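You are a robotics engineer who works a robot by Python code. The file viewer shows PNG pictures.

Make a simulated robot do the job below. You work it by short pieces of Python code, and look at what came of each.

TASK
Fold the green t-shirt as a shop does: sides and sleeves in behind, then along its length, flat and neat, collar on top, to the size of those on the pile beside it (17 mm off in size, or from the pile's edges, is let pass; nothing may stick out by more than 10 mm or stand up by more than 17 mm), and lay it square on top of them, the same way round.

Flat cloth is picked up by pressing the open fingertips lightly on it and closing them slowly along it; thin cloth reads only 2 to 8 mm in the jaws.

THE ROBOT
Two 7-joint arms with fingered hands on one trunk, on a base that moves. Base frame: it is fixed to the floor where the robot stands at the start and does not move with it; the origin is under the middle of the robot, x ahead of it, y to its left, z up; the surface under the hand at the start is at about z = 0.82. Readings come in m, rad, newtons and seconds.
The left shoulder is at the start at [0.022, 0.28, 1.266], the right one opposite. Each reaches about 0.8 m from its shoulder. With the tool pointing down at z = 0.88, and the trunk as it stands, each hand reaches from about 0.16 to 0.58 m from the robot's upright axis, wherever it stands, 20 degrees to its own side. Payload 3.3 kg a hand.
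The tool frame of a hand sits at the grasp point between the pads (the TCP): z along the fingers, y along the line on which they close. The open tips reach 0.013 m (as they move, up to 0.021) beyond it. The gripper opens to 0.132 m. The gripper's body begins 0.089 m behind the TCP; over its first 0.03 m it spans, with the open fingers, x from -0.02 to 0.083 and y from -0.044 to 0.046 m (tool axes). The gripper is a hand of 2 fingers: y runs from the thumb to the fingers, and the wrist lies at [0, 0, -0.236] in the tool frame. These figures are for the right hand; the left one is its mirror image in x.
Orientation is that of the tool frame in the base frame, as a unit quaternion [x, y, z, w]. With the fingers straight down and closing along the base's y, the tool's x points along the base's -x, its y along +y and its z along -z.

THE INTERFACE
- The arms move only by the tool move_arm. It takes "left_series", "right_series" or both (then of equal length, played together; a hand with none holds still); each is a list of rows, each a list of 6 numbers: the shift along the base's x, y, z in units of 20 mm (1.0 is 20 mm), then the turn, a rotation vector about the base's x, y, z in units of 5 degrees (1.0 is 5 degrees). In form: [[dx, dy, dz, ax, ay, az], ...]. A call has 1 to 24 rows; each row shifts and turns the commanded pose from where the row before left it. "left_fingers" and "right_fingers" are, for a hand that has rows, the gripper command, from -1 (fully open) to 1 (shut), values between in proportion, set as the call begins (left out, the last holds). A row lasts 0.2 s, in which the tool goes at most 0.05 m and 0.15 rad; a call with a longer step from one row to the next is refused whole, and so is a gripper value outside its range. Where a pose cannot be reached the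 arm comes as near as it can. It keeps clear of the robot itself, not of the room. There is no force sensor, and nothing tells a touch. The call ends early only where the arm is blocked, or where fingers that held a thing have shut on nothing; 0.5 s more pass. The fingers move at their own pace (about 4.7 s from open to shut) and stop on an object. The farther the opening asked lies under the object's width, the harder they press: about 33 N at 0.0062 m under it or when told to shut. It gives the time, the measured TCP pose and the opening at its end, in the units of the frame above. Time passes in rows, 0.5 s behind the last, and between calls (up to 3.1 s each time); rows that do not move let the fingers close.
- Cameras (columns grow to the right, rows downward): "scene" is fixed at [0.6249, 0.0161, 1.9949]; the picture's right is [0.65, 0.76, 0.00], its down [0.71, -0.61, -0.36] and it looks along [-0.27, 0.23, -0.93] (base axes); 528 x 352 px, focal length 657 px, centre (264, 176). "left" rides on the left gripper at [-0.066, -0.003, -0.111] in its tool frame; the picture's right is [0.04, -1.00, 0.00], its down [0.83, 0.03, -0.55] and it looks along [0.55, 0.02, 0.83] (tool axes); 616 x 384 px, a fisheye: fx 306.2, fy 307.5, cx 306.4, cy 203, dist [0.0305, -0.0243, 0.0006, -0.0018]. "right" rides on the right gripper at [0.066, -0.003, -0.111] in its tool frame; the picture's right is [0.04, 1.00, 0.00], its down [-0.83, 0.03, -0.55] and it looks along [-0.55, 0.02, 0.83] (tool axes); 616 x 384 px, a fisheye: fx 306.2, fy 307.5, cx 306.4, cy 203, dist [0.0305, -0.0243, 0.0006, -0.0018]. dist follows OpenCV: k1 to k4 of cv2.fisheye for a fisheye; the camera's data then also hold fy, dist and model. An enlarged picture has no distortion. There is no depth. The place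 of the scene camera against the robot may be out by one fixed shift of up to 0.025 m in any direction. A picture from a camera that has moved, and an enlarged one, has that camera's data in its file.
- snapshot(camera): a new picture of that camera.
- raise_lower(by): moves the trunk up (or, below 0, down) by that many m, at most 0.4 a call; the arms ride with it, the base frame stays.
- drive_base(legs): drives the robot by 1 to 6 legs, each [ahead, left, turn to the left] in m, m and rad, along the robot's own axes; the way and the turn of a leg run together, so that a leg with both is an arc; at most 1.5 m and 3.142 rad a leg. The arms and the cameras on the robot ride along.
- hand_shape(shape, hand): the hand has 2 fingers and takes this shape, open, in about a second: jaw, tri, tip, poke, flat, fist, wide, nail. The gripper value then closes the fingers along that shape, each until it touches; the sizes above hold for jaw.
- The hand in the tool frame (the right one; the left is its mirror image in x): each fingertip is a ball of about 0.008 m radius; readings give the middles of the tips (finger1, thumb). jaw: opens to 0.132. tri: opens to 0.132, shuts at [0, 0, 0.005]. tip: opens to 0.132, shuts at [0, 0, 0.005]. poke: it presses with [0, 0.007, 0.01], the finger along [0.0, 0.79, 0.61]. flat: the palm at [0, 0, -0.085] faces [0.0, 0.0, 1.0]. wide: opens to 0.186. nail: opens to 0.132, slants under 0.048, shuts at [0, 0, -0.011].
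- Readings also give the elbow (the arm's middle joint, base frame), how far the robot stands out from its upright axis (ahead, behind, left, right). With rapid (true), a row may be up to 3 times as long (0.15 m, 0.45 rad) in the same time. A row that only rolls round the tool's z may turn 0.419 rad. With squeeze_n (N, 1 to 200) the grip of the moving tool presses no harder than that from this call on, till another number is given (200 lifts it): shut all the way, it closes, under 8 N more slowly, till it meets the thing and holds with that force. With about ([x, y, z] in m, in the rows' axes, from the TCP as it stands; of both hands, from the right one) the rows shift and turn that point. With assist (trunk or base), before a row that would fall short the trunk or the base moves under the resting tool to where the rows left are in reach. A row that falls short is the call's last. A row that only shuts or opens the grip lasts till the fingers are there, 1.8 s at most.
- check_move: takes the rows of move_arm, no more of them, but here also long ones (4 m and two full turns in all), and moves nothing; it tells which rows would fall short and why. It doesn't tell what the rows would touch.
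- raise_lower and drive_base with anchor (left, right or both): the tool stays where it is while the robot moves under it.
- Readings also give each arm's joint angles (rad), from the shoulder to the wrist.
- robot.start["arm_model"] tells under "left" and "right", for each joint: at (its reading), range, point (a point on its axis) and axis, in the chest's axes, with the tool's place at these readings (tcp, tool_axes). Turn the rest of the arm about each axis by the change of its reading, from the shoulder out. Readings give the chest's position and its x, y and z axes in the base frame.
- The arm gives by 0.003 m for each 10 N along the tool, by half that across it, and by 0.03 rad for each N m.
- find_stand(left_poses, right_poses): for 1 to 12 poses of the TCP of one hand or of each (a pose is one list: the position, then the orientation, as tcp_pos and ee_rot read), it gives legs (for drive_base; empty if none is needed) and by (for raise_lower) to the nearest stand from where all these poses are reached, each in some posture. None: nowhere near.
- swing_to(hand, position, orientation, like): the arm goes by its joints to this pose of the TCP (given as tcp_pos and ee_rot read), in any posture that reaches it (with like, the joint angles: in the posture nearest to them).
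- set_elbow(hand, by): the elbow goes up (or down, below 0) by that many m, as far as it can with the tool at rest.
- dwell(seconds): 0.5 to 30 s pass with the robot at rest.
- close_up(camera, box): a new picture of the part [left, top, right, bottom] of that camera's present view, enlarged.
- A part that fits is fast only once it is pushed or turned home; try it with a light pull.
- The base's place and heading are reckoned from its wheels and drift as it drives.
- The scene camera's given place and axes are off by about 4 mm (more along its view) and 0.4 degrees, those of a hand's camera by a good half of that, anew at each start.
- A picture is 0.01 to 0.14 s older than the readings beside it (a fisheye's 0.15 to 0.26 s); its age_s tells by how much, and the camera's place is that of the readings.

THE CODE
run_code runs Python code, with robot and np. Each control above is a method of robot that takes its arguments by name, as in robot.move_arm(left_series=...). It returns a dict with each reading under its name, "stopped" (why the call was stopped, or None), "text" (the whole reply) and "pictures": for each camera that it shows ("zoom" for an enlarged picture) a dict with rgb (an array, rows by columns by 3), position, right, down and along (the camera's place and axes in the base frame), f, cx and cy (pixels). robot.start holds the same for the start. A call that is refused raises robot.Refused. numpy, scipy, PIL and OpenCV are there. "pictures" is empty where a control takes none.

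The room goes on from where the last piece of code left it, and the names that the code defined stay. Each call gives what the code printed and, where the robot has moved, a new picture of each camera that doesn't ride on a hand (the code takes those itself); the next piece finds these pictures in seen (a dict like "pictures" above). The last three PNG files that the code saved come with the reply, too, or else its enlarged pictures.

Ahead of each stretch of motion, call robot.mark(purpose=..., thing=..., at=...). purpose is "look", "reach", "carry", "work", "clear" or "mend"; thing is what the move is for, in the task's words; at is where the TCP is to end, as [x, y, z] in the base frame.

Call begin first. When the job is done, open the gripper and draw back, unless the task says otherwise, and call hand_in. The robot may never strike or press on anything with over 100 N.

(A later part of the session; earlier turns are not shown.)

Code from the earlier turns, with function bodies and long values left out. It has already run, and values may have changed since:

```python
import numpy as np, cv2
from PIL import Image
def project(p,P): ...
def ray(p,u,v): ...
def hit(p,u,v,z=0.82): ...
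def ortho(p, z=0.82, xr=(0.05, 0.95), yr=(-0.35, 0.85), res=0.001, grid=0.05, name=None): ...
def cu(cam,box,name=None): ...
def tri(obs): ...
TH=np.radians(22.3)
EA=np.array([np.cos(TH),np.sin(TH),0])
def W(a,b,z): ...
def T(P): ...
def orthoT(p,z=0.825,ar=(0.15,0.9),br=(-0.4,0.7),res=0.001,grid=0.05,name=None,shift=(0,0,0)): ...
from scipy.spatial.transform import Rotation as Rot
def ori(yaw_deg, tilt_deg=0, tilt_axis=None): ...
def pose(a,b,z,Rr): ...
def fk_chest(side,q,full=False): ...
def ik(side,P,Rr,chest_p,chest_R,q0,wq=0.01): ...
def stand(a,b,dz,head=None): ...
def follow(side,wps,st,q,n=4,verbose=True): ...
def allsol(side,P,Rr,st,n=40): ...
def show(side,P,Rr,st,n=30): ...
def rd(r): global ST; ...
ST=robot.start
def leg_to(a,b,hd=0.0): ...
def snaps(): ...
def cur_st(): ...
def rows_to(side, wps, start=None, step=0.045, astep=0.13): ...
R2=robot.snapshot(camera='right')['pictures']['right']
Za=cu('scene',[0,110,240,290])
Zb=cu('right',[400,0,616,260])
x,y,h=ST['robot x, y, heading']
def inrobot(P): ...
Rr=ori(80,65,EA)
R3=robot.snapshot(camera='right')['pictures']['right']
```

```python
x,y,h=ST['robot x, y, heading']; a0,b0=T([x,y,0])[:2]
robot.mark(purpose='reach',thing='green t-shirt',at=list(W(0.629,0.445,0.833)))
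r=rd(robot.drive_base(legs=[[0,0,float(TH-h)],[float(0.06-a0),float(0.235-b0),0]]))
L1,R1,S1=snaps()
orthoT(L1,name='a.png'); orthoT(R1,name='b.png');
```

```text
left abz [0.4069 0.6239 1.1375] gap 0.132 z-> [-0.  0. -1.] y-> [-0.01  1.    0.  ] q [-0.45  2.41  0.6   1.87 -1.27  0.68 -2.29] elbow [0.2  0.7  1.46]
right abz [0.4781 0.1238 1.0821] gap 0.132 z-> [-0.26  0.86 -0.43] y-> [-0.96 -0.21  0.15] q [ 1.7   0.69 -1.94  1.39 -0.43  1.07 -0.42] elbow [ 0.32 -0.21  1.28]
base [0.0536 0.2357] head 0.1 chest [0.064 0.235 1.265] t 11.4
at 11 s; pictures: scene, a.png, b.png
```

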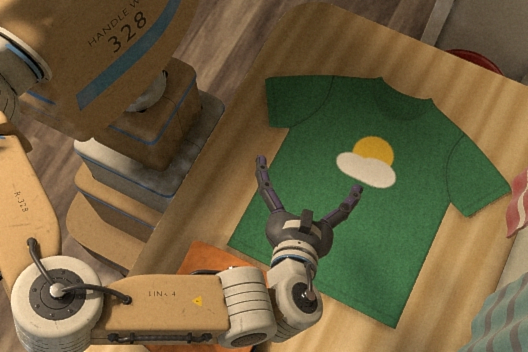

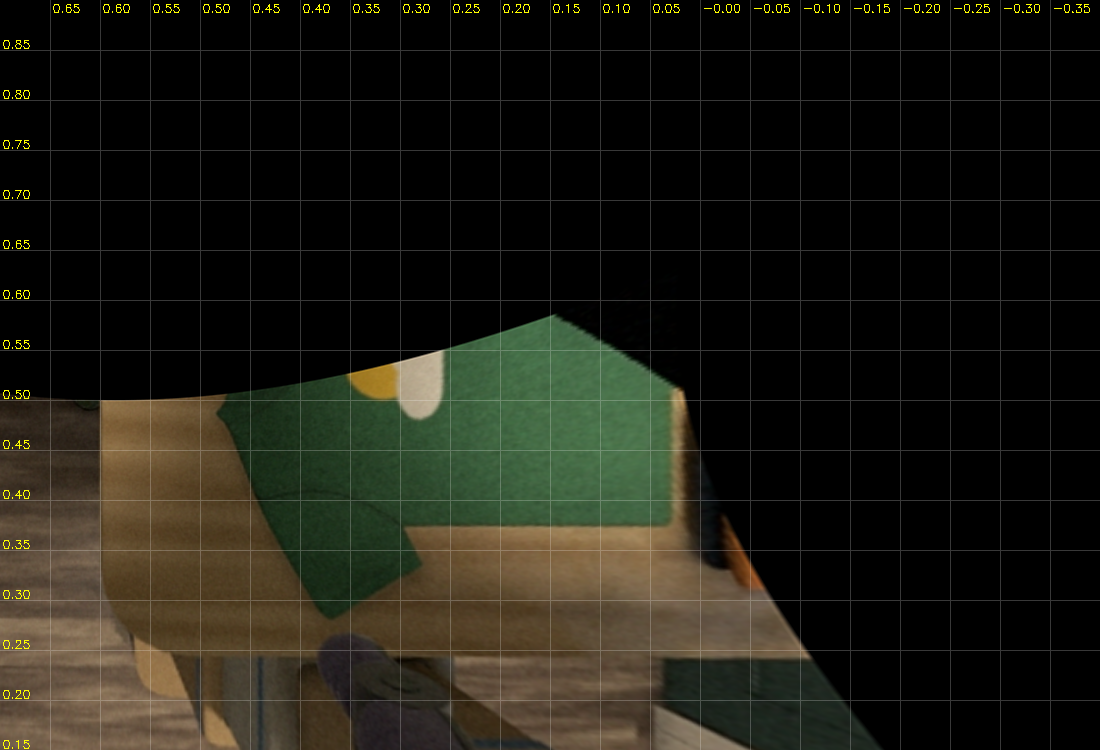

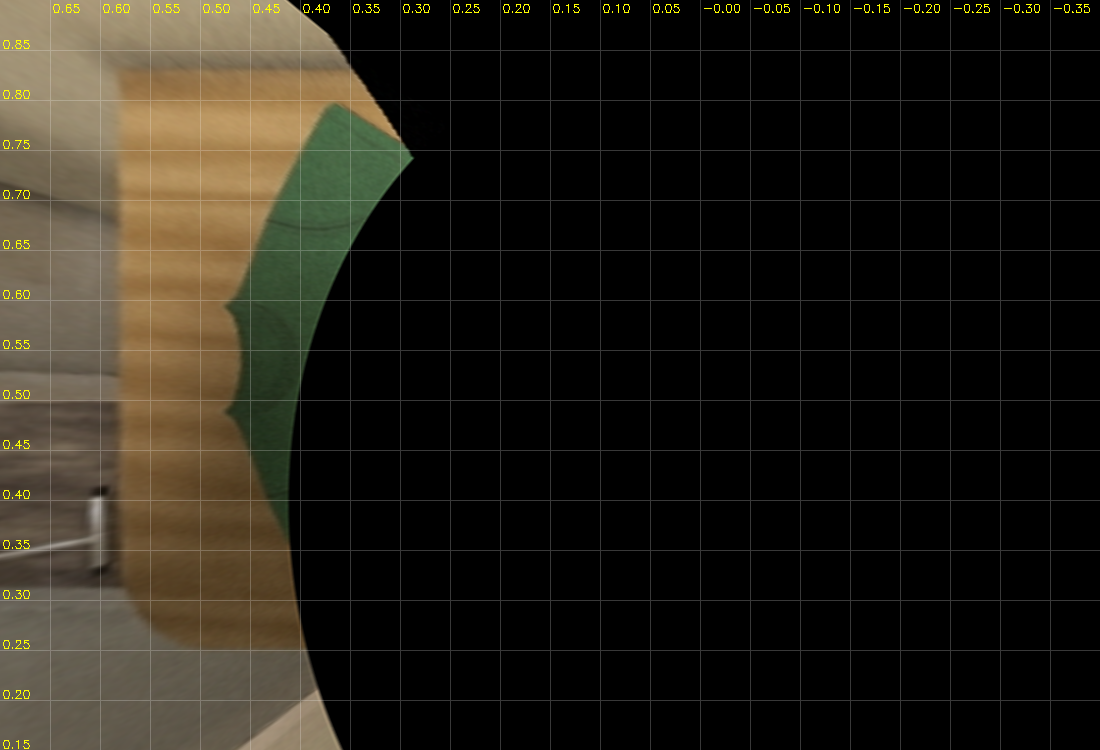

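```python
for a in(0.57,0.59,0.61,0.626):
    r=robot.find_stand(left_poses=[pose(a,0.445,0.833,ori(90))],right_poses=[pose(a,0.05,0.833,ori(90))])
    print(a,r['text'].replace('\n',' '))
for dz in(-0.1,-0.14,-0.18):
    cp,cR=cur_st(); cp=cp+[0,0,dz]
    for side,b,q0 in(('left',0.445,[1.64,-0.09,-2.43,0.54,-1.1,0.76,-0.78]),('right',0.05,[1.64,-0.12,-2.46,0.52,-1.09,0.79,-0.76])):
        for a in(0.60,0.615,0.626):
            q,ep,er=ik(side,W(a,b,0.833),ori(90),cp,cR,np.array(q0)); print(dz,side,a,q.round(2),round(ep,4),round(er,3))
print(ST['stands out'],ST['chest axes'])
```

```text
0.57 legs: [[0.075, 0.0, 0.0]] by: -0.2
0.59 legs: [[0.075, 0.0, 0.0]] by: -0.2
0.61 legs: [[0.075, 0.0, 0.0]] by: -0.2
0.626 legs: [[0.075, 0.0, 0.0]] by: -0.2
-0.1 left 0.6 [ 1.64 -0.11 -2.55  0.47 -1.02  0.86 -0.76] 0.0021 0.016
-0.1 left 0.615 [ 1.63 -0.11 -2.55  0.45 -0.99  0.85 -0.75] 0.0066 0.05
-0.1 left 0.626 [ 1.62 -0.1  -2.55  0.43 -0.96  0.84 -0.74] 0.01 0.075
-0.1 right 0.6 [ 1.64 -0.16 -2.55  0.47 -1.01  0.86 -0.69] 0.0028 0.021
-0.1 right 0.615 [ 1.63 -0.15 -2.55  0.45 -0.98  0.85 -0.69] 0.0073 0.055
-0.1 right 0.626 [ 1.63 -0.15 -2.55  0.44 -0.95  0.84 -0.68] 0.0107 0.08
-0.14 left 0.6 [ 1.73 -0.11 -2.55  0.51 -1.08  0.91 -0.78] 0.0017 0.013
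-0.14 left 0.615 [ 1.72 -0.1  -2.55  0.49 -1.04  0.9  -0.77] 0.0061 0.047
-0.14 left 0.626 [ 1.72 -0.1  -2.55  0.48 -1.02  0.89 -0.76] 0.0094 0.072
-0.14 right 0.6 [ 1.73 -0.16 -2.55  0.51 -1.07  0.91 -0.71] 0.0023 0.018
-0.14 right 0.615 [ 1.72 -0.15 -2.55  0.49 -1.03  0.9  -0.71] 0.0067 0.052
-0.14 right 0.626 [ 1.72 -0.15 -2.55  0.48 -1.01  0.89 -0.7 ] 0.01 0.076
-0.18 left 0.6 [ 1.82 -0.1  -2.55  0.55 -1.13  0.95 -0.81] 0.0023 0.019
-0.18 left 0.615 [ 1.81 -0.1  -2.55  0.53 -1.1   0.94 -0.79] 0.0066 0.052
-0.18 left 0.626 [ 1.81 -0.1  -2.55  0.52 -1.07  0.93 -0.78] 0.0098 0.077
-0.18 right 0.6 [ 1.83 -0.15 -2.55  0.56 -1.11  0.96 -0.73] 0.0029 0.023
-0.18 right 0.615 [ 1.82 -0.15 -2.55  0.53 -1.08  0.95 -0.72] 0.0072 0.056
-0.18 right 0.626 [ 1.81 -0.14 -2.55  0.52 -1.06  0.94 -0.72] 0.0103 0.081
[0.54, 0.29, 0.54, 0.52] [[0.9236, 0.3831, -0.015], [-0.3831, 0.9237, -0.0012], [0.0134, 0.0068, 0.9999]]
at 11 s; pictures: scene
```

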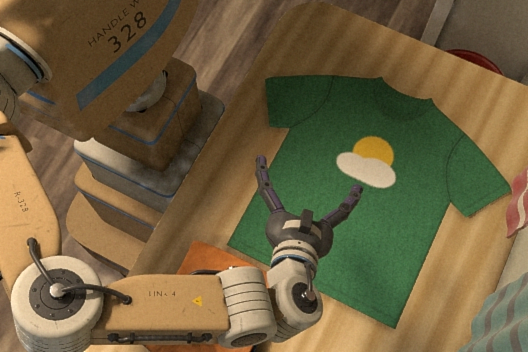

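```python
im=R2['rgb'][80:330,330:616].astype(float); im=(255*(im/255)**0.6).astype(np.uint8)
Image.fromarray(im).resize((1144,1000),Image.LANCZOS).save('a.png')
im=Zb['rgb'][400:616,0:330].astype(float); im=(255*(im/255)**0.6).astype(np.uint8)
Image.fromarray(im).resize((1320,864),Image.LANCZOS).save('b.png')
Zc=cu('left',[250,100,560,384]); Image.fromarray(Zc['rgb']).resize((924,924),Image.LANCZOS).save('c.png')
```

```text
at 11 s; pictures: a.png, b.png, c.png
```

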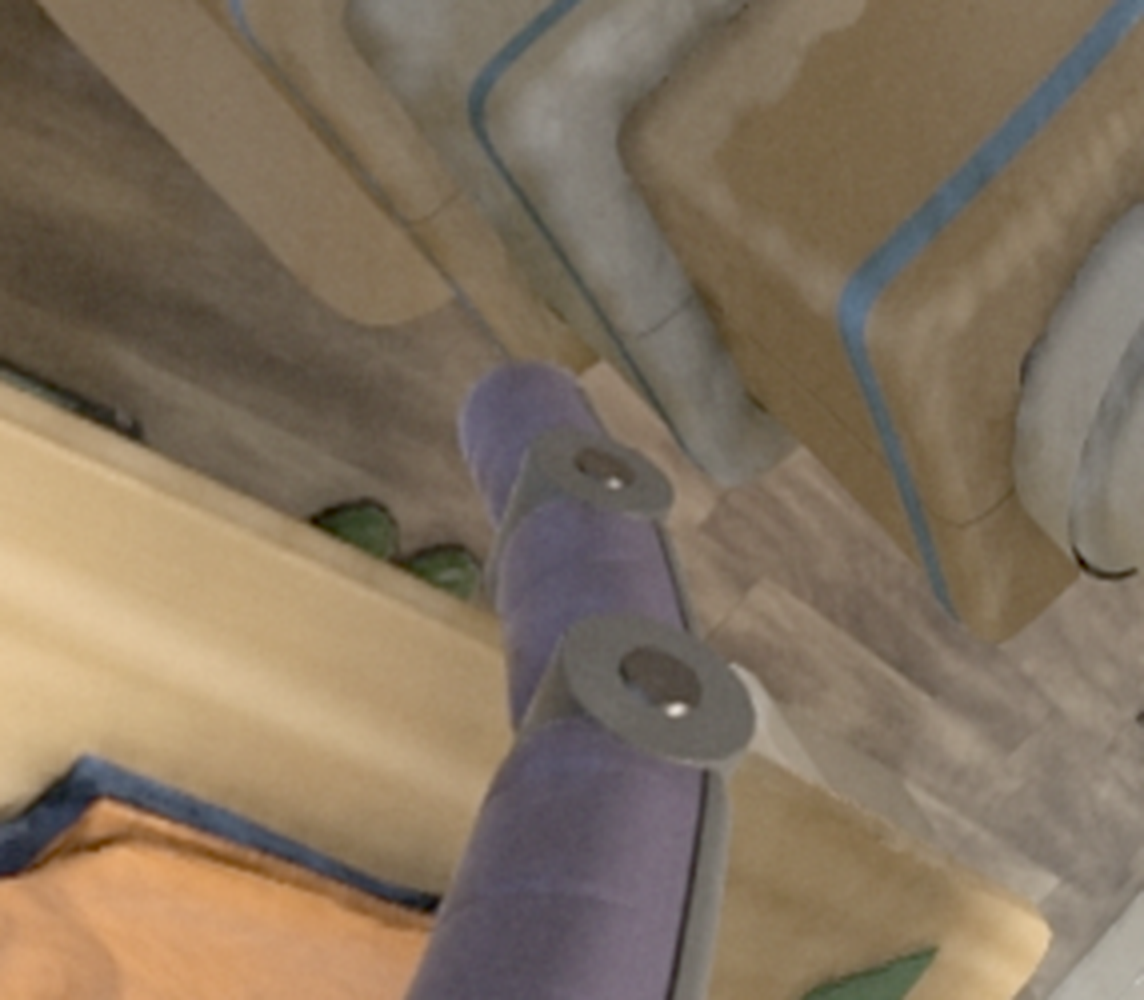

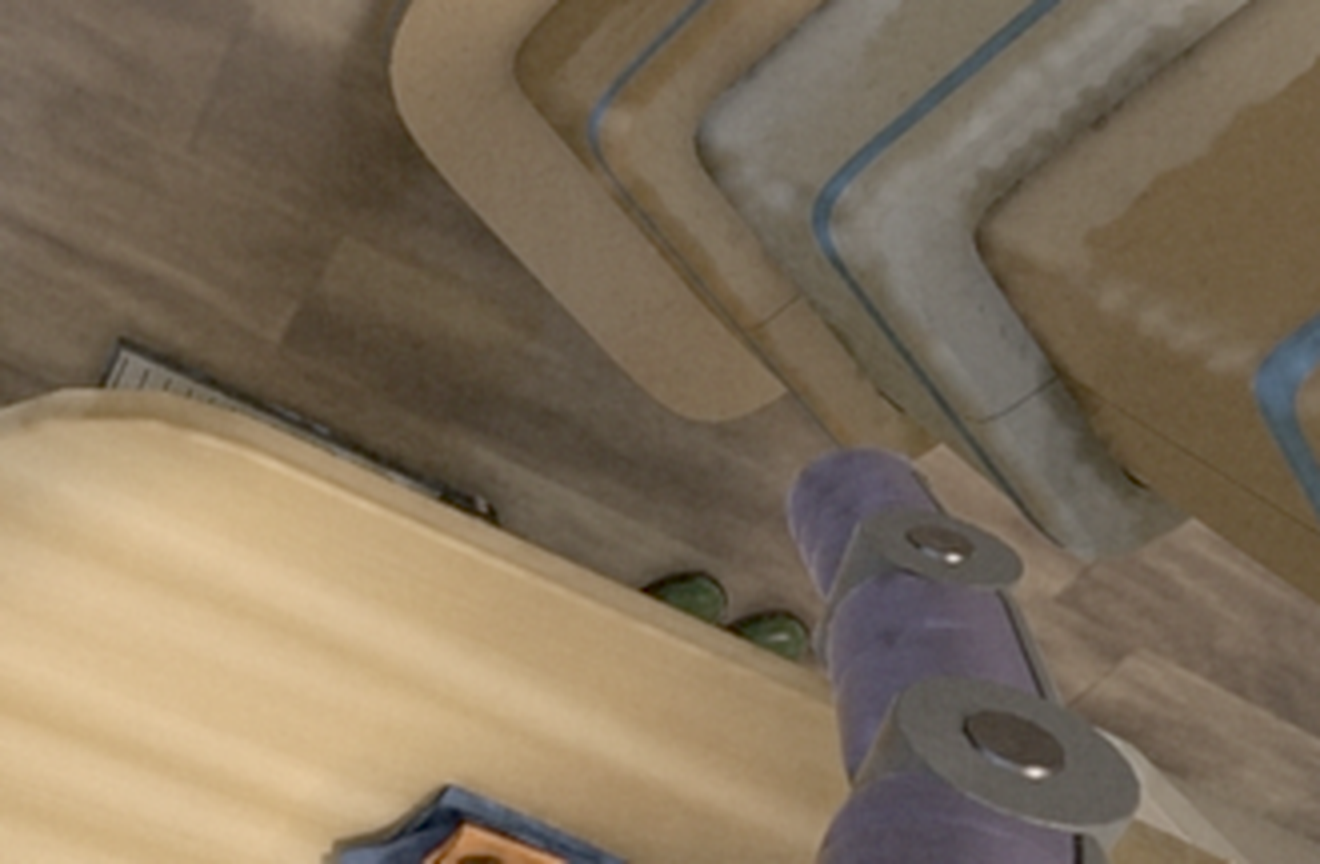

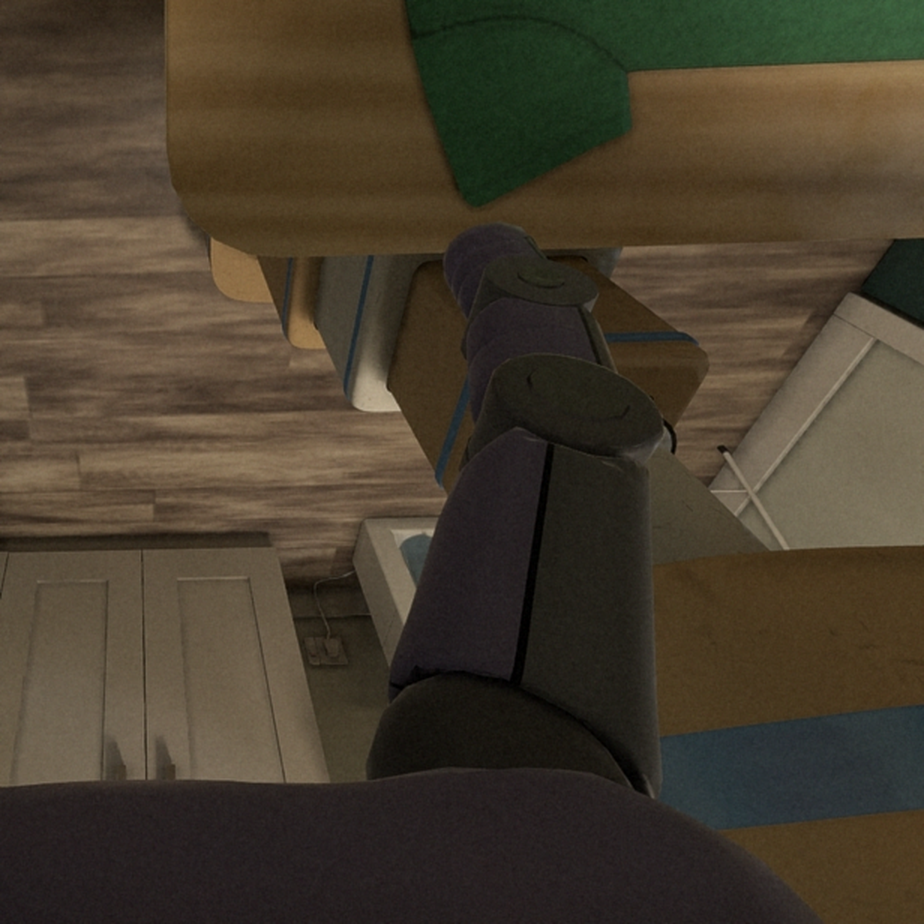

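```python
st=cur_st()
P=W(0.47,0.50,1.08)
sols=allsol('left',P,ori(90),st,30)
q0=np.array(ST['left_joint angles'])
for q in sols:
    path=np.array([T(st[1]@fk_chest('left',q0+(q-q0)*s)[0]+st[0]) for s in np.linspace(0,1,11)])
    print(q.round(2),path.min(0).round(2),path.max(0).round(2))
```

```text
[ 2.26  0.46 -2.22  1.68 -1.2   0.56 -0.45] [0.36 0.44 1.03] [0.47 0.71 1.15]
at 11 s; pictures: none, as the robot has not moved
```

```python
robot.mark(purpose='reach',thing='green t-shirt, far shoulder',at=list(W(0.626,0.44,0.84)))
r=rd(robot.swing_to(hand='left',position=list(P),orientation=list(ori(90).as_quat()),like=[float(v) for v in sols[0]]))
if not r['stopped']:
    r=rd(robot.drive_base(legs=[[0.05,0.0,0.0]]))
```

```text
Traceback (most recent call last):
  File "code24", line 3, in <module>
    r=rd(robot.swing_to(hand='left',position=list(P),orientation=list(ori(90).as_quat()),like=[float(v) for v in sols[0]]))
         ~~~~~~~~~~~~~~^^^^^^^^^^^^^^^^^^^^^^^^^^^^^^^^^^^^^^^^^^^^^^^^^^^^^^^^^^^^^^^^^^^^^^^^^^^^^^^^^^^^^^^^^^^^^^^^^^^
Refused: it found no way there; nothing moved
at 11 s; pictures: scene
```

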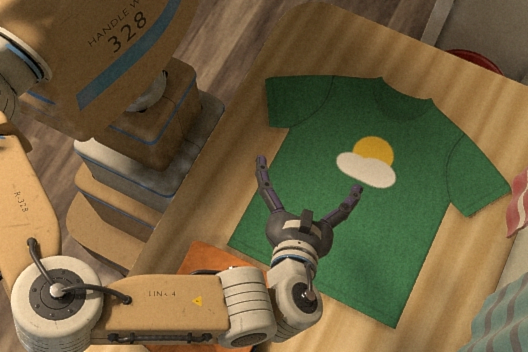

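```python
cands=[]
for a,b,z in((0.47,0.50,1.0),(0.52,0.48,1.0),(0.45,0.55,0.98),(0.5,0.55,1.03),(0.45,0.6,1.0),(0.5,0.47,0.97)):
    P=W(a,b,z); q,ep,er=ik('left',P,ori(90),st[0],st[1],sols[0])
    path=np.array([T(st[1]@fk_chest('left',q0+(q-q0)*s)[0]+st[0]) for s in np.linspace(0,1,21)])
    print((a,b,z),q.round(2),round(ep,4),path.min(0).round(3),path.max(0).round(2)); cands.append((P,q))
c=robot.check_move(left_series=rows_to('left',[(W(0.55,0.46,0.95),ori(90))])); print(c['text'])
```

```text
(0.47, 0.5, 1.0) [ 2.05  0.5  -2.19  1.7  -1.14  0.35 -0.42] 0.0 [0.36  0.45  0.971] [0.47 0.72 1.14]
(0.52, 0.48, 1.0) [ 1.99  0.32 -2.22  1.38 -1.13  0.47 -0.54] 0.0 [0.368 0.433 0.952] [0.52 0.73 1.14]
(0.45, 0.55, 0.98) [ 2.03  0.67 -2.22  1.8  -1.15  0.26 -0.5 ] 0.0 [0.351 0.499 0.954] [0.45 0.73 1.14]
(0.5, 0.55, 1.03) [ 2.11  0.52 -2.27  1.5  -1.18  0.48 -0.66] 0.0 [0.36  0.49  0.974] [0.5  0.73 1.15]
(0.45, 0.6, 1.0) [ 2.11  0.77 -2.27  1.75 -1.2   0.31 -0.67] 0.0 [0.346 0.543 0.964] [0.45 0.74 1.15]
(0.5, 0.47, 0.97) [ 1.93  0.35 -2.19  1.49 -1.1   0.36 -0.45] 0.0 [0.366 0.427 0.938] [0.5  0.73 1.14]
left hand would fall short: row 8, 9, 10, 11, 12, 13 (row 8: joint 1, 2, 5 at its end (1 is at the shoulder); short by 0.017 m and 0.087 rad; another posture of the arm reaches the last pose; with assist the robot looks for a place from which the rows are in reach)
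left fingertips at the last pose, as now bent (base frame): [[0.265, 0.604, 0.947], [0.402, 0.66, 0.947]]
at 11 s; pictures: scene
```

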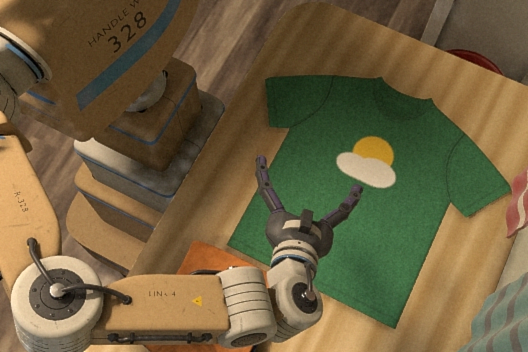

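```python
robot.mark(purpose='reach',thing='green t-shirt, far shoulder',at=list(W(0.626,0.44,0.84)))
ok=False
for i in(0,2,5):
    P,q=cands[i]
    try:
        r=rd(robot.swing_to(hand='left',position=list(P),orientation=list(ori(90).as_quat()),like=[float(v) for v in q])); ok=True; break
    except robot.Refused as e: print(i,e)
if ok and not r['stopped']:
    r=rd(robot.drive_base(legs=[[0.05,0.0,0.0]]))
```

```text
0 it found no way there; nothing moved
2 it found no way there; nothing moved
5 it found no way there; nothing moved
at 11 s; pictures: scene
```

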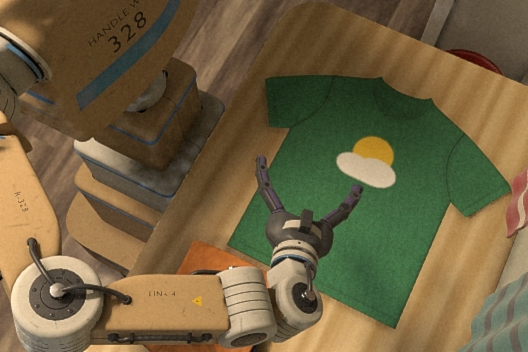

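```python
P,q=cands[0]
for s in np.linspace(0,1,11):
    qq=q0+(q-q0)*s; t,Rt,pts,axs=fk_chest('left',qq,True)
    print(qq.round(2),'tcp',T(st[1]@t+st[0]).round(2),'z',T(st[1]@Rt[:,2]).round(2),'elb',T(st[1]@pts[3]+st[0]).round(2),'wr',T(st[1]@pts[4]+st[0]).round(2))
print(ST['left_joint angles'])
```

```text
[-0.45  2.41  0.6   1.87 -1.27  0.68 -2.29] tcp [0.4  0.62 1.14] z [ 0.  0. -1.] elb [0.2  0.7  1.46] wr [0.37 0.59 1.43]
[-0.2   2.22  0.32  1.85 -1.26  0.65 -2.1 ] tcp [0.39 0.69 1.14] z [ 0.1  -0.09 -0.99] elb [0.14 0.74 1.44] wr [0.33 0.68 1.43]
[ 0.05  2.03  0.04  1.84 -1.24  0.61 -1.91] tcp [0.37 0.72 1.11] z [ 0.17 -0.22 -0.96] elb [0.1  0.77 1.4 ] wr [0.3  0.75 1.4 ]
[ 0.3   1.84 -0.24  1.82 -1.23  0.58 -1.73] tcp [0.36 0.71 1.07] z [ 0.21 -0.37 -0.91] elb [0.08 0.8  1.34] wr [0.28 0.79 1.35]
[ 0.55  1.65 -0.52  1.8  -1.22  0.55 -1.54] tcp [0.37 0.67 1.03] z [ 0.21 -0.51 -0.83] elb [0.09 0.8  1.29] wr [0.29 0.79 1.29]
[ 0.8   1.45 -0.8   1.79 -1.2   0.52 -1.35] tcp [0.39 0.61 1.  ] z [ 0.15 -0.63 -0.77] elb [0.13 0.8  1.24] wr [0.33 0.77 1.24]
[ 1.05  1.26 -1.07  1.77 -1.19  0.48 -1.16] tcp [0.4  0.54 0.98] z [ 0.04 -0.68 -0.74] elb [0.18 0.78 1.22] wr [0.37 0.72 1.22]
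[ 1.3   1.07 -1.35  1.75 -1.18  0.45 -0.98] tcp [0.41 0.48 0.97] z [-0.07 -0.64 -0.77] elb [0.24 0.76 1.23] wr [0.41 0.66 1.22]
[ 1.55  0.88 -1.63  1.74 -1.16  0.42 -0.79] tcp [0.42 0.45 0.97] z [-0.14 -0.51 -0.85] elb [0.29 0.72 1.26] wr [0.44 0.59 1.24]
[ 1.8   0.69 -1.91  1.72 -1.15  0.39 -0.6 ] tcp [0.43 0.46 0.97] z [-0.12 -0.29 -0.95] elb [0.32 0.68 1.31] wr [0.45 0.53 1.27]
[ 2.05  0.5  -2.19  1.7  -1.14  0.35 -0.42] tcp [0.47 0.5  1.  ] z [ 0.  0. -1.] elb [0.32 0.63 1.37] wr [0.45 0.49 1.3 ]
[-0.45, 2.414, 0.599, 1.871, -1.271, 0.679, -2.286]
at 11 s; pictures: none, as the robot has not moved
```

```python
ok=False
for a,b,z in((0.55,0.47,0.99),(0.53,0.50,1.0),(0.56,0.5,1.03)):
    try:
        r=rd(robot.swing_to(hand='left',position=[float(v) for v in W(a,b,z)],orientation=[float(v) for v in ori(90).as_quat()])); ok=True; break
    except robot.Refused as e: print((a,b,z),e)
```

```text
left abz [0.5523 0.4693 0.9888] gap 0.132 z-> [-0. -0. -1.] y-> [-1.  0.  0.] q [ 1.88  0.22 -2.17  1.11 -1.21  0.5  -0.69] elbow [0.36 0.56 1.34]
right abz [0.4781 0.1213 1.082 ] gap 0.132 z-> [-0.26  0.86 -0.43] y-> [-0.97 -0.21  0.15] q [ 1.7   0.69 -1.94  1.4  -0.43  1.06 -0.42] elbow [ 0.32 -0.21  1.28]
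base [0.0536 0.2353] head 0.1 chest [0.065 0.233 1.265] t 15.9
at 16 s; pictures: scene
```

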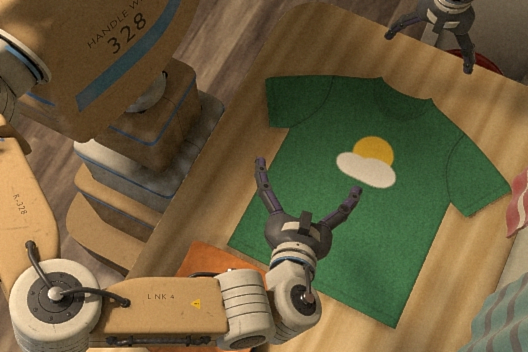

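```python
robot.mark(purpose='reach',thing='green t-shirt, far fold line',at=list(W(0.626,0.44,0.84)))
r=rd(robot.drive_base(legs=[[0.05,0.0,0.0]]))
if not r['stopped']:
    r=rd(robot.raise_lower(by=-0.08))
L1,R1,S1=snaps()
orthoT(L1,name='a.png'); Image.fromarray(L1['rgb']).resize((1232,768),Image.LANCZOS).save('b.png')
print(r['chest axes'])
```

```text
left abz [0.6015 0.4684 0.9886] gap 0.132 z-> [-0.  0. -1.] y-> [-1.  0.  0.] q [ 1.88  0.22 -2.17  1.12 -1.22  0.49 -0.68] elbow [0.41 0.56 1.34]
right abz [0.5272 0.1213 1.0822] gap 0.132 z-> [-0.26  0.86 -0.43] y-> [-0.97 -0.21  0.15] q [ 1.7   0.69 -1.94  1.4  -0.43  1.06 -0.42] elbow [ 0.37 -0.21  1.28]
base [0.1065 0.232 ] head 0.5 chest [0.114 0.233 1.265] t 17.5
left abz [0.6012 0.4681 0.9092] gap 0.132 z-> [ 0.  0. -1.] y-> [-1.  0. -0.] q [ 1.82  0.26 -1.95  1.06 -1.39  0.34 -0.78] elbow [0.41 0.56 1.24]
right abz [0.5271 0.1212 1.0026] gap 0.132 z-> [-0.26  0.86 -0.43] y-> [-0.96 -0.21  0.15] q [ 1.63  0.7  -1.74  1.38 -0.7   1.02 -0.58] elbow [ 0.37 -0.21  1.19]
base [0.1064 0.2321] head 0.5 chest [0.117 0.233 1.185] t 19.1
[[0.9233, 0.3827, -0.0327], [-0.3828, 0.9238, 0.0005], [0.0305, 0.012, 0.9995]]
at 19 s; pictures: scene, a.png, b.png
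```

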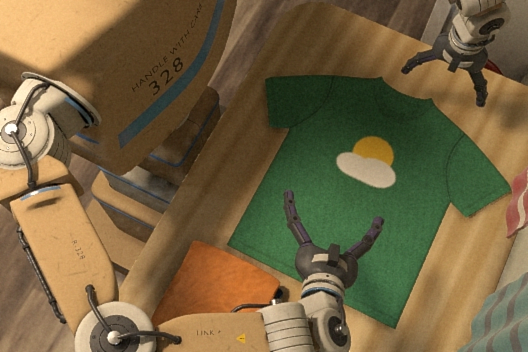

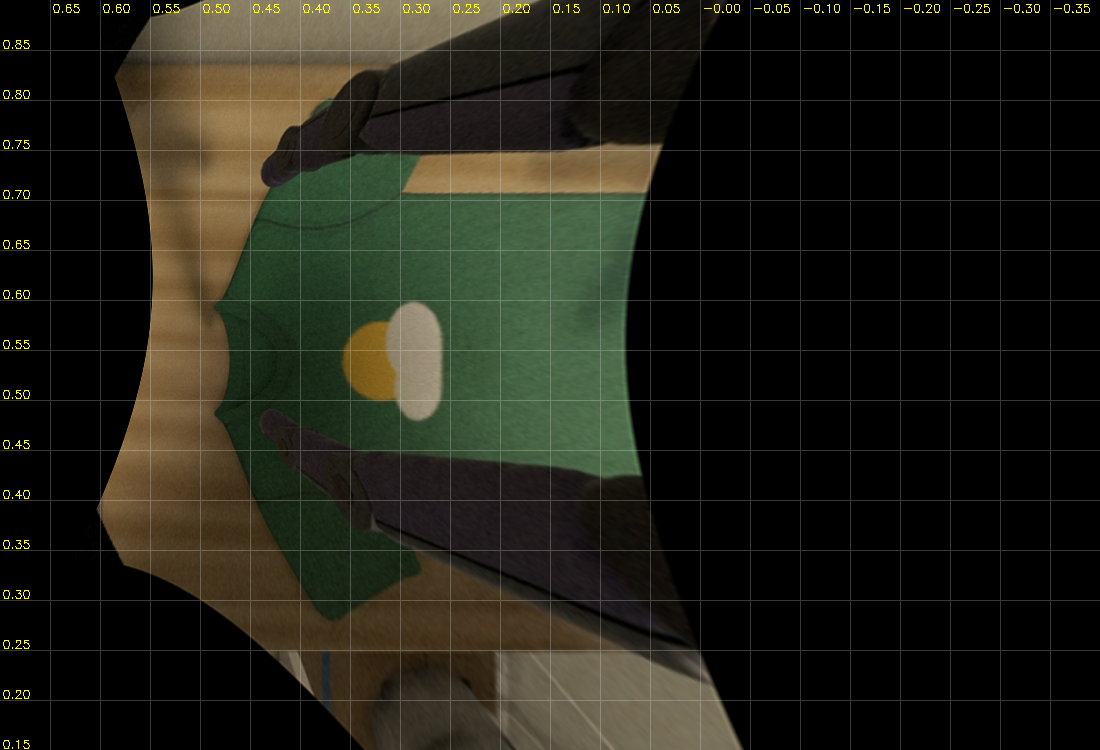

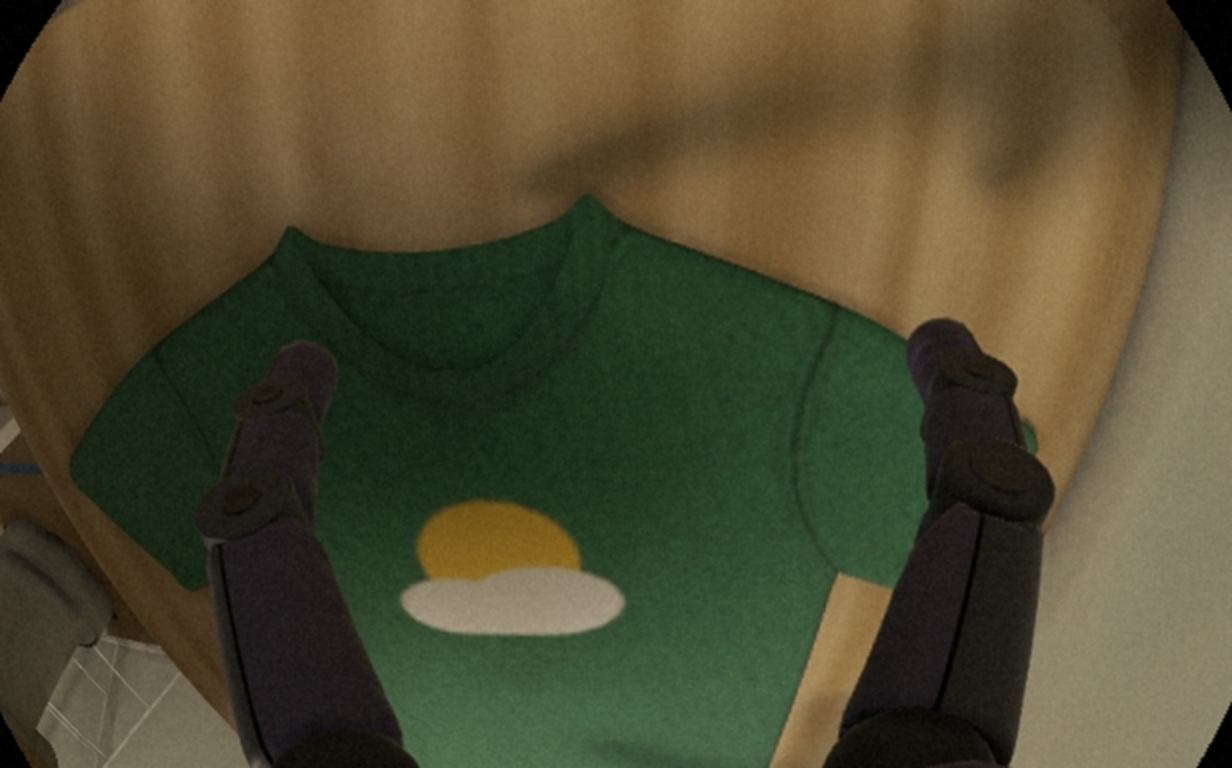

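```python
CMD={}
def sync(sides=('left','right')):
    for s in sides: CMD[s]=(np.array(ST[s+'_tcp_pos']),Rot.from_quat(ST[s+'_ee_rot']))
def gcmd(g): return float(np.clip(1-g/0.066,-1,1))
def seq_rows(start,poses):
    P0,R0_=start; rows=[]
    for P,Rr in poses:
        rows.append([float(v) for v in np.r_[(P-P0)/0.02,np.degrees((Rr*R0_.inv()).as_rotvec())/5]]); P0,R0_=P,Rr
    return rows
def lerp(start,end,n,ease=True):
    rv=(end[1]*start[1].inv()).as_rotvec(); out=[]
    for k in range(1,n+1):
        s=k/n
        if ease: s=0.5*s+0.5*(3*s*s-2*s**3)
        out.append((start[0]+(end[0]-start[0])*s,Rot.from_rotvec(rv*s)*start[1]))
    return out
def play(left=None,right=None,gl=None,gr=None,check=True,dry=False,**kw):
    args={}
    n=max(len(left or []),len(right or []))
    for s,p in(('left',left),('right',right)):
        if p:
            p=list(p)+[p[-1]]*(n-len(p)); args[s+'_series']=seq_rows(CMD[s],p)
    if check or dry:
        c=robot.check_move(**args)
        if dry or 'every row is in reach' not in c['text']:
            print(c['text']); return None
    if gl is not None: args['left_fingers']=gcmd(gl)
    if gr is not None: args['right_fingers']=gcmd(gr)
    r=robot.move_arm(**args,**kw); rd(r)
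    for s,p in(('left',left),('right',right)):
        if p: CMD[s]=p[-1]
    if r['stopped']: sync()
    for s,p in(('left',left),('right',right)):
        if p:
            Rm=Rot.from_quat(r[s+'_ee_rot']); tips=[T(np.array(r[s+'_tcp_pos'])+Rm.apply(t)) for t in r[s+'_fingertips']]
            print(' ',s,'meas-cmd',(T(r[s+'_tcp_pos'])-T(CMD[s][0])).round(4),'tips',np.round(tips,4).tolist(),'tool',r[s+'_fingertips'])
    return r
sync()
robot.mark(purpose='reach',thing='green t-shirt, far fold line at shoulder and hem',at=list(W(0.627,0.437,0.842)))
pl=lerp(CMD['left'],(W(0.627,0.437,0.862),ori(90)),14)
pr=lerp(CMD['right'],(W(0.627,0.052,0.862),ori(90)),14)
r=play(pl,pr,0.04,0.04)
if r:
    L1,R1,S1=snaps()
    orthoT(L1,z=0.824,ar=(0.45,0.80),br=(0.25,0.55),res=0.0005,grid=0.02,name='a.png'); orthoT(R1,z=0.824,ar=(0.45,0.80),br=(-0.05,0.25),res=0.0005,grid=0.02,name='b.png')
```

```text
left abz [0.6256 0.4385 0.8633] gap 0.0394 z-> [ 0.  0. -1.] y-> [-1.  0. -0.] q [ 1.73  0.04 -2.17  0.78 -1.23  0.5  -0.79] elbow [0.42 0.5  1.21]
right abz [0.6272 0.0534 0.862 ] gap 0.0398 z-> [-0. -0. -1.] y-> [-1.  0.  0.] q [ 1.77 -0.02 -2.32  0.82 -1.09  0.62 -0.63] elbow [ 0.42 -0.02  1.22]
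base [0.1064 0.2321] head 0.5 chest [0.118 0.234 1.185] t 23.1
  left meas-cmd [-0.0014  0.0015  0.0013] tips [[0.5987, 0.4389, 0.859], [0.6542, 0.4388, 0.8587]] tool [[-0.0003, 0.0269, 0.0043], [-0.0003, -0.0286, 0.0046]]
  right meas-cmd [0.0002 0.0014 0.    ] tips [[0.6, 0.0539, 0.8575], [0.6553, 0.0532, 0.8567]] tool [[-0.0004, 0.0272, 0.0045], [0.0001, -0.0281, 0.0053]]
at 23 s; pictures: scene, a.png, b.png
```

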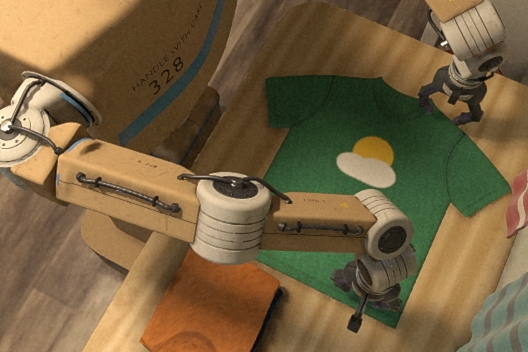

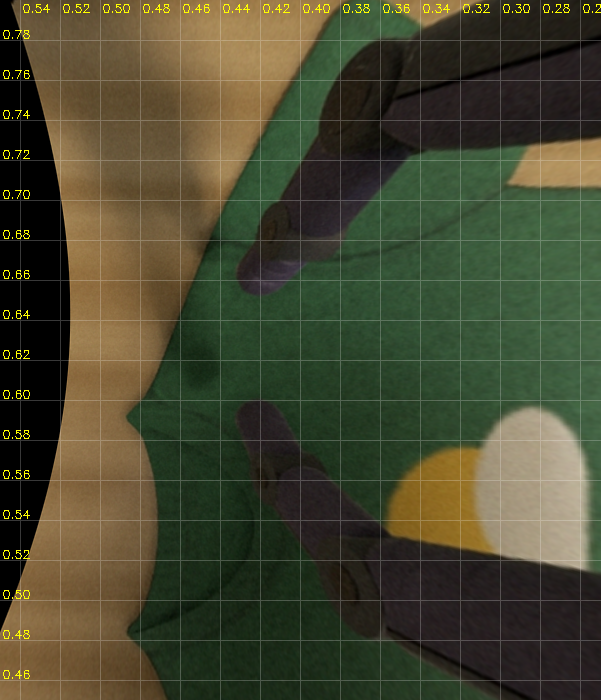

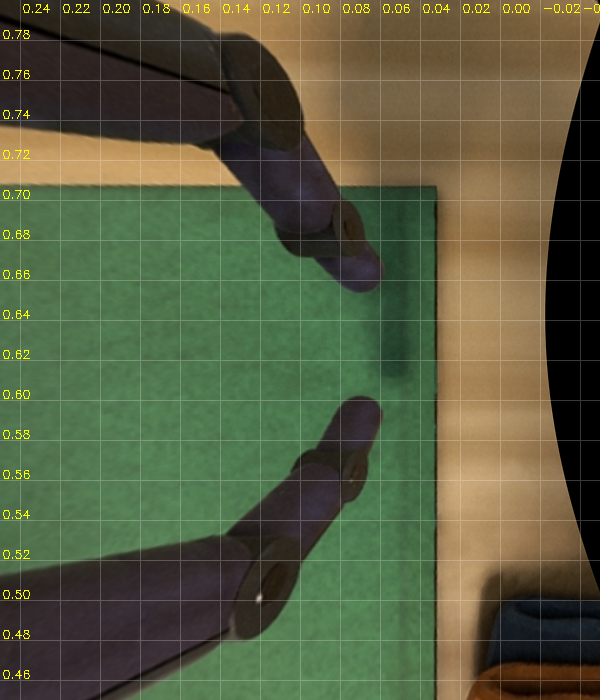

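```python
def to(side,a=None,b=None,z=None,Rr=None,n=3,ease=True):
    t=T(CMD[side][0]); t=[t[0] if a is None else a,t[1] if b is None else b,t[2] if z is None else z]
    return lerp(CMD[side],(W(*t),CMD[side][1] if Rr is None else Rr),n,ease)
r=play(to('left',z=0.835,n=4),to('right',b=0.049,z=0.835,n=4))
def tipzoom(side,name=None,box=(226,120,406,260)):
    return cu(side,list(box),name)
tipzoom('left','a.png');tipzoom('right','b.png');
```

```text
left abz [0.6247 0.4384 0.836 ] gap 0.0394 z-> [-0.  0. -1.] y-> [-1.  0.  0.] q [ 1.67  0.03 -2.18  0.74 -1.18  0.49 -0.79] elbow [0.42 0.5  1.19]
right abz [0.6268 0.0503 0.8361] gap 0.0401 z-> [-0.  0. -1.] y-> [-1. -0.  0.] q [ 1.71 -0.02 -2.34  0.78 -1.05  0.6  -0.64] elbow [ 0.42 -0.02  1.2 ]
base [0.1064 0.2321] head 0.5 chest [0.118 0.234 1.185] t 24.4
  left meas-cmd [-0.0023  0.0014  0.001 ] tips [[0.5978, 0.4387, 0.8317], [0.6533, 0.4386, 0.8314]] tool [[-0.0003, 0.0269, 0.0043], [-0.0003, -0.0286, 0.0046]]
  right meas-cmd [-0.0002  0.0013  0.0011] tips [[0.5984, 0.0499, 0.8309], [0.6536, 0.0498, 0.832]] tool [[0.0004, 0.0284, 0.0052], [0.0006, -0.0268, 0.0041]]
at 24 s; pictures: scene, a.png, b.png
```

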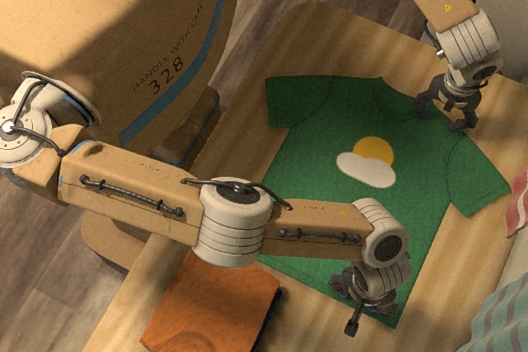

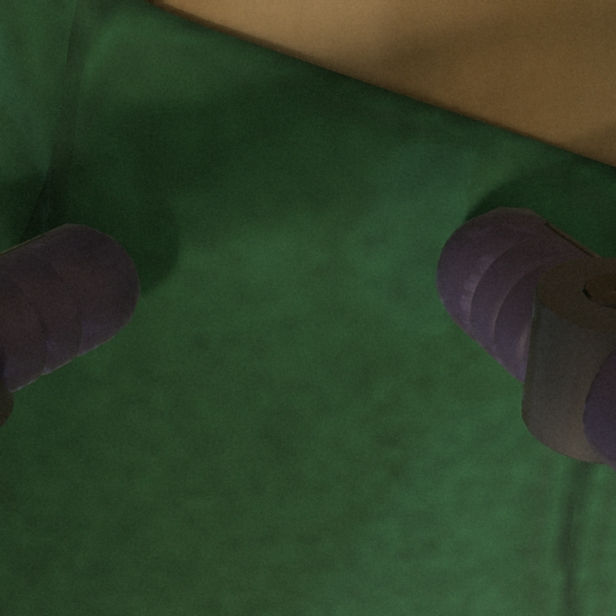

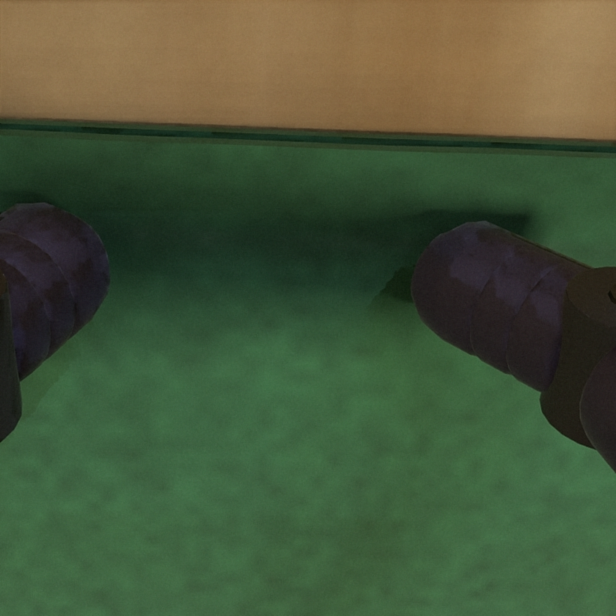

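```python
r=play(to('left',a=0.628,z=0.832,n=2),to('right',z=0.832,n=2))
tipzoom('left','a.png');tipzoom('right','b.png');
```

```text
left abz [0.6254 0.4381 0.8351] gap 0.0406 z-> [-0.  0. -1.] y-> [-1.  0.  0.] q [ 1.66  0.01 -2.2   0.71 -1.18  0.51 -0.8 ] elbow [0.42 0.5  1.19]
right abz [0.6269 0.0505 0.8359] gap 0.0389 z-> [ 0.  0. -1.] y-> [-1.  0. -0.] q [ 1.71 -0.03 -2.34  0.78 -1.04  0.61 -0.64] elbow [ 0.42 -0.02  1.2 ]
base [0.1064 0.2321] head 0.5 chest [0.116 0.234 1.186] t 25.3
  left meas-cmd [-0.0026  0.0011  0.0031] tips [[0.5974, 0.4379, 0.8301], [0.654, 0.4381, 0.8316]] tool [[0.0003, 0.028, 0.005], [0.0, -0.0286, 0.0035]]
  right meas-cmd [-0.0001  0.0015  0.0039] tips [[0.5986, 0.0501, 0.8307], [0.6556, 0.0502, 0.8313]] tool [[0.0004, 0.0284, 0.0052], [0.0002, -0.0286, 0.0046]]
at 25 s; pictures: scene, a.png, b.png
```

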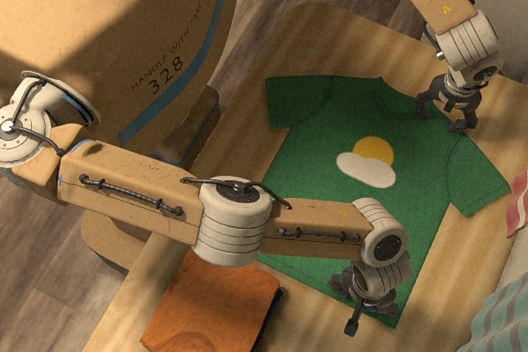

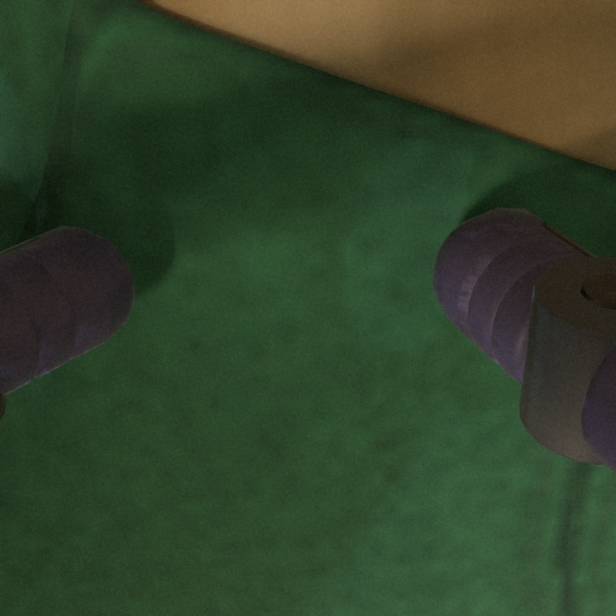

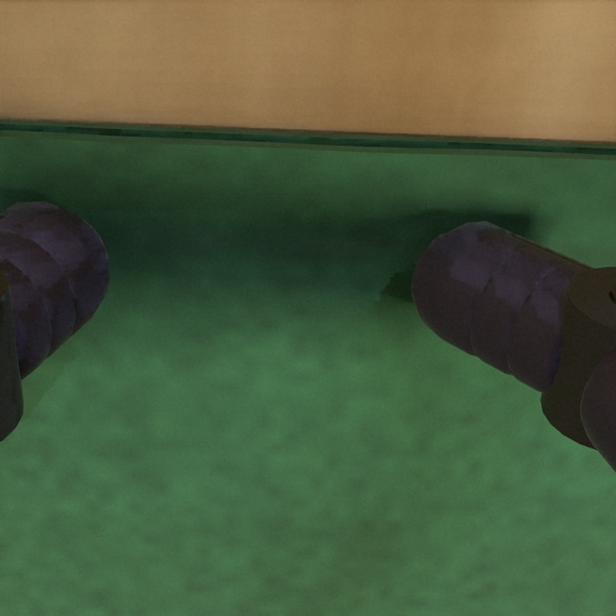

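```python
robot.mark(purpose='work',thing='green t-shirt, pinch on the far fold line',at=list(CMD['left'][0]))
r=play([CMD['left']]*2,[CMD['right']]*2,0.0,0.0,check=False)
tipzoom('left','a.png',(186,90,426,290));tipzoom('right','b.png',(186,90,426,290));
```

```text
left abz [0.6264 0.438  0.8345] gap 0.0038 z-> [ 0. -0. -1.] y-> [-1.  0. -0.] q [ 1.66  0.01 -2.21  0.7  -1.18  0.51 -0.8 ] elbow [0.42 0.5  1.19]
right abz [0.6279 0.0499 0.8351] gap 0.0038 z-> [ 0.  0. -1.] y-> [-1.  0. -0.] q [ 1.7  -0.03 -2.34  0.77 -1.04  0.61 -0.64] elbow [ 0.42 -0.02  1.2 ]
base [0.1064 0.2321] head 0.5 chest [0.117 0.234 1.185] t 27.9
  left meas-cmd [-0.0016  0.001   0.0025] tips [[0.6139, 0.438, 0.8313], [0.6297, 0.4378, 0.8309]] tool [[0.0, 0.0125, 0.0032], [0.0001, -0.0033, 0.0036]]
  right meas-cmd [0.0009 0.0009 0.0031] tips [[0.6195, 0.0501, 0.8311], [0.6347, 0.05, 0.8311]] tool [[-0.0002, 0.0084, 0.004], [-0.0001, -0.0068, 0.004]]
at 29 s; pictures: scene, a.png, b.png
```

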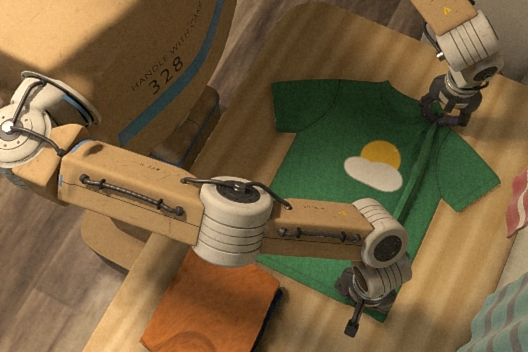

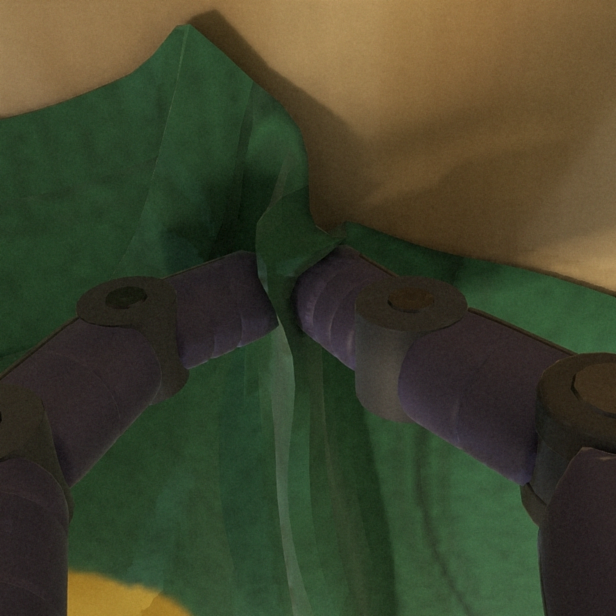

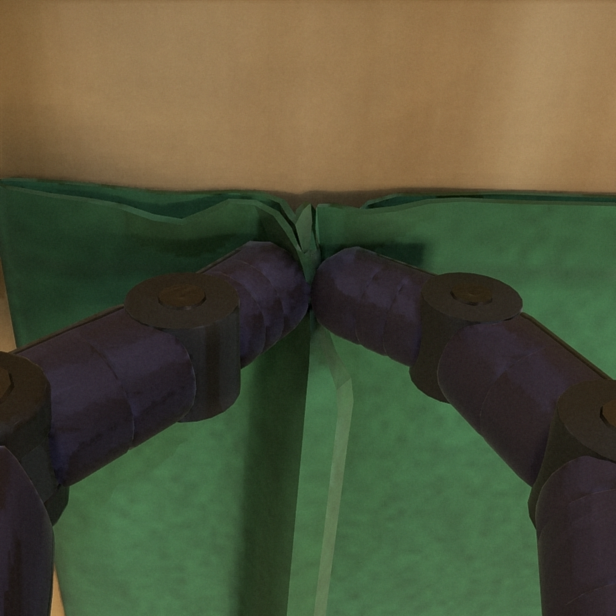

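```python
robot.mark(purpose='work',thing='green t-shirt, lift by the fold line to turn it over',at=list(W(0.62,0.437,0.93)))
r=play(to('left',a=0.625,z=0.93,n=8),to('right',a=0.62,z=0.93,n=8))
L1,R1,S1=snaps()
Image.fromarray(L1['rgb']).resize((1232,768),Image.LANCZOS).save('a.png');Image.fromarray(R1['rgb']).resize((1232,768),Image.LANCZOS).save('b.png')
z=cu('scene',[240,40,528,340]); Image.fromarray(z['rgb']).resize((1056,704),Image.LANCZOS).save('c.png')
```

```text
left abz [0.6232 0.4384 0.9305] gap 0.0038 z-> [-0.  0. -1.] y-> [-1.  0.  0.] q [ 1.9   0.05 -2.21  0.86 -1.28  0.62 -0.77] elbow [0.42 0.51 1.26]
right abz [0.6202 0.0503 0.9299] gap 0.0036 z-> [-0.  0. -1.] y-> [-1.  0.  0.] q [ 1.9   0.02 -2.2   0.87 -1.28  0.62 -0.72] elbow [ 0.42 -0.03  1.26]
base [0.1064 0.2321] head 0.5 chest [0.118 0.234 1.185] t 31.9
  left meas-cmd [-0.0018  0.0014  0.0005] tips [[0.6107, 0.4385, 0.9273], [0.6265, 0.4383, 0.9269]] tool [[0.0, 0.0125, 0.0032], [0.0001, -0.0033, 0.0036]]
  right meas-cmd [ 0.0002  0.0013 -0.0001] tips [[0.6118, 0.0505, 0.9259], [0.627, 0.0504, 0.9259]] tool [[-0.0002, 0.0084, 0.004], [-0.0001, -0.0068, 0.004]]
at 33 s; pictures: scene, a.png, b.png, c.png
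```

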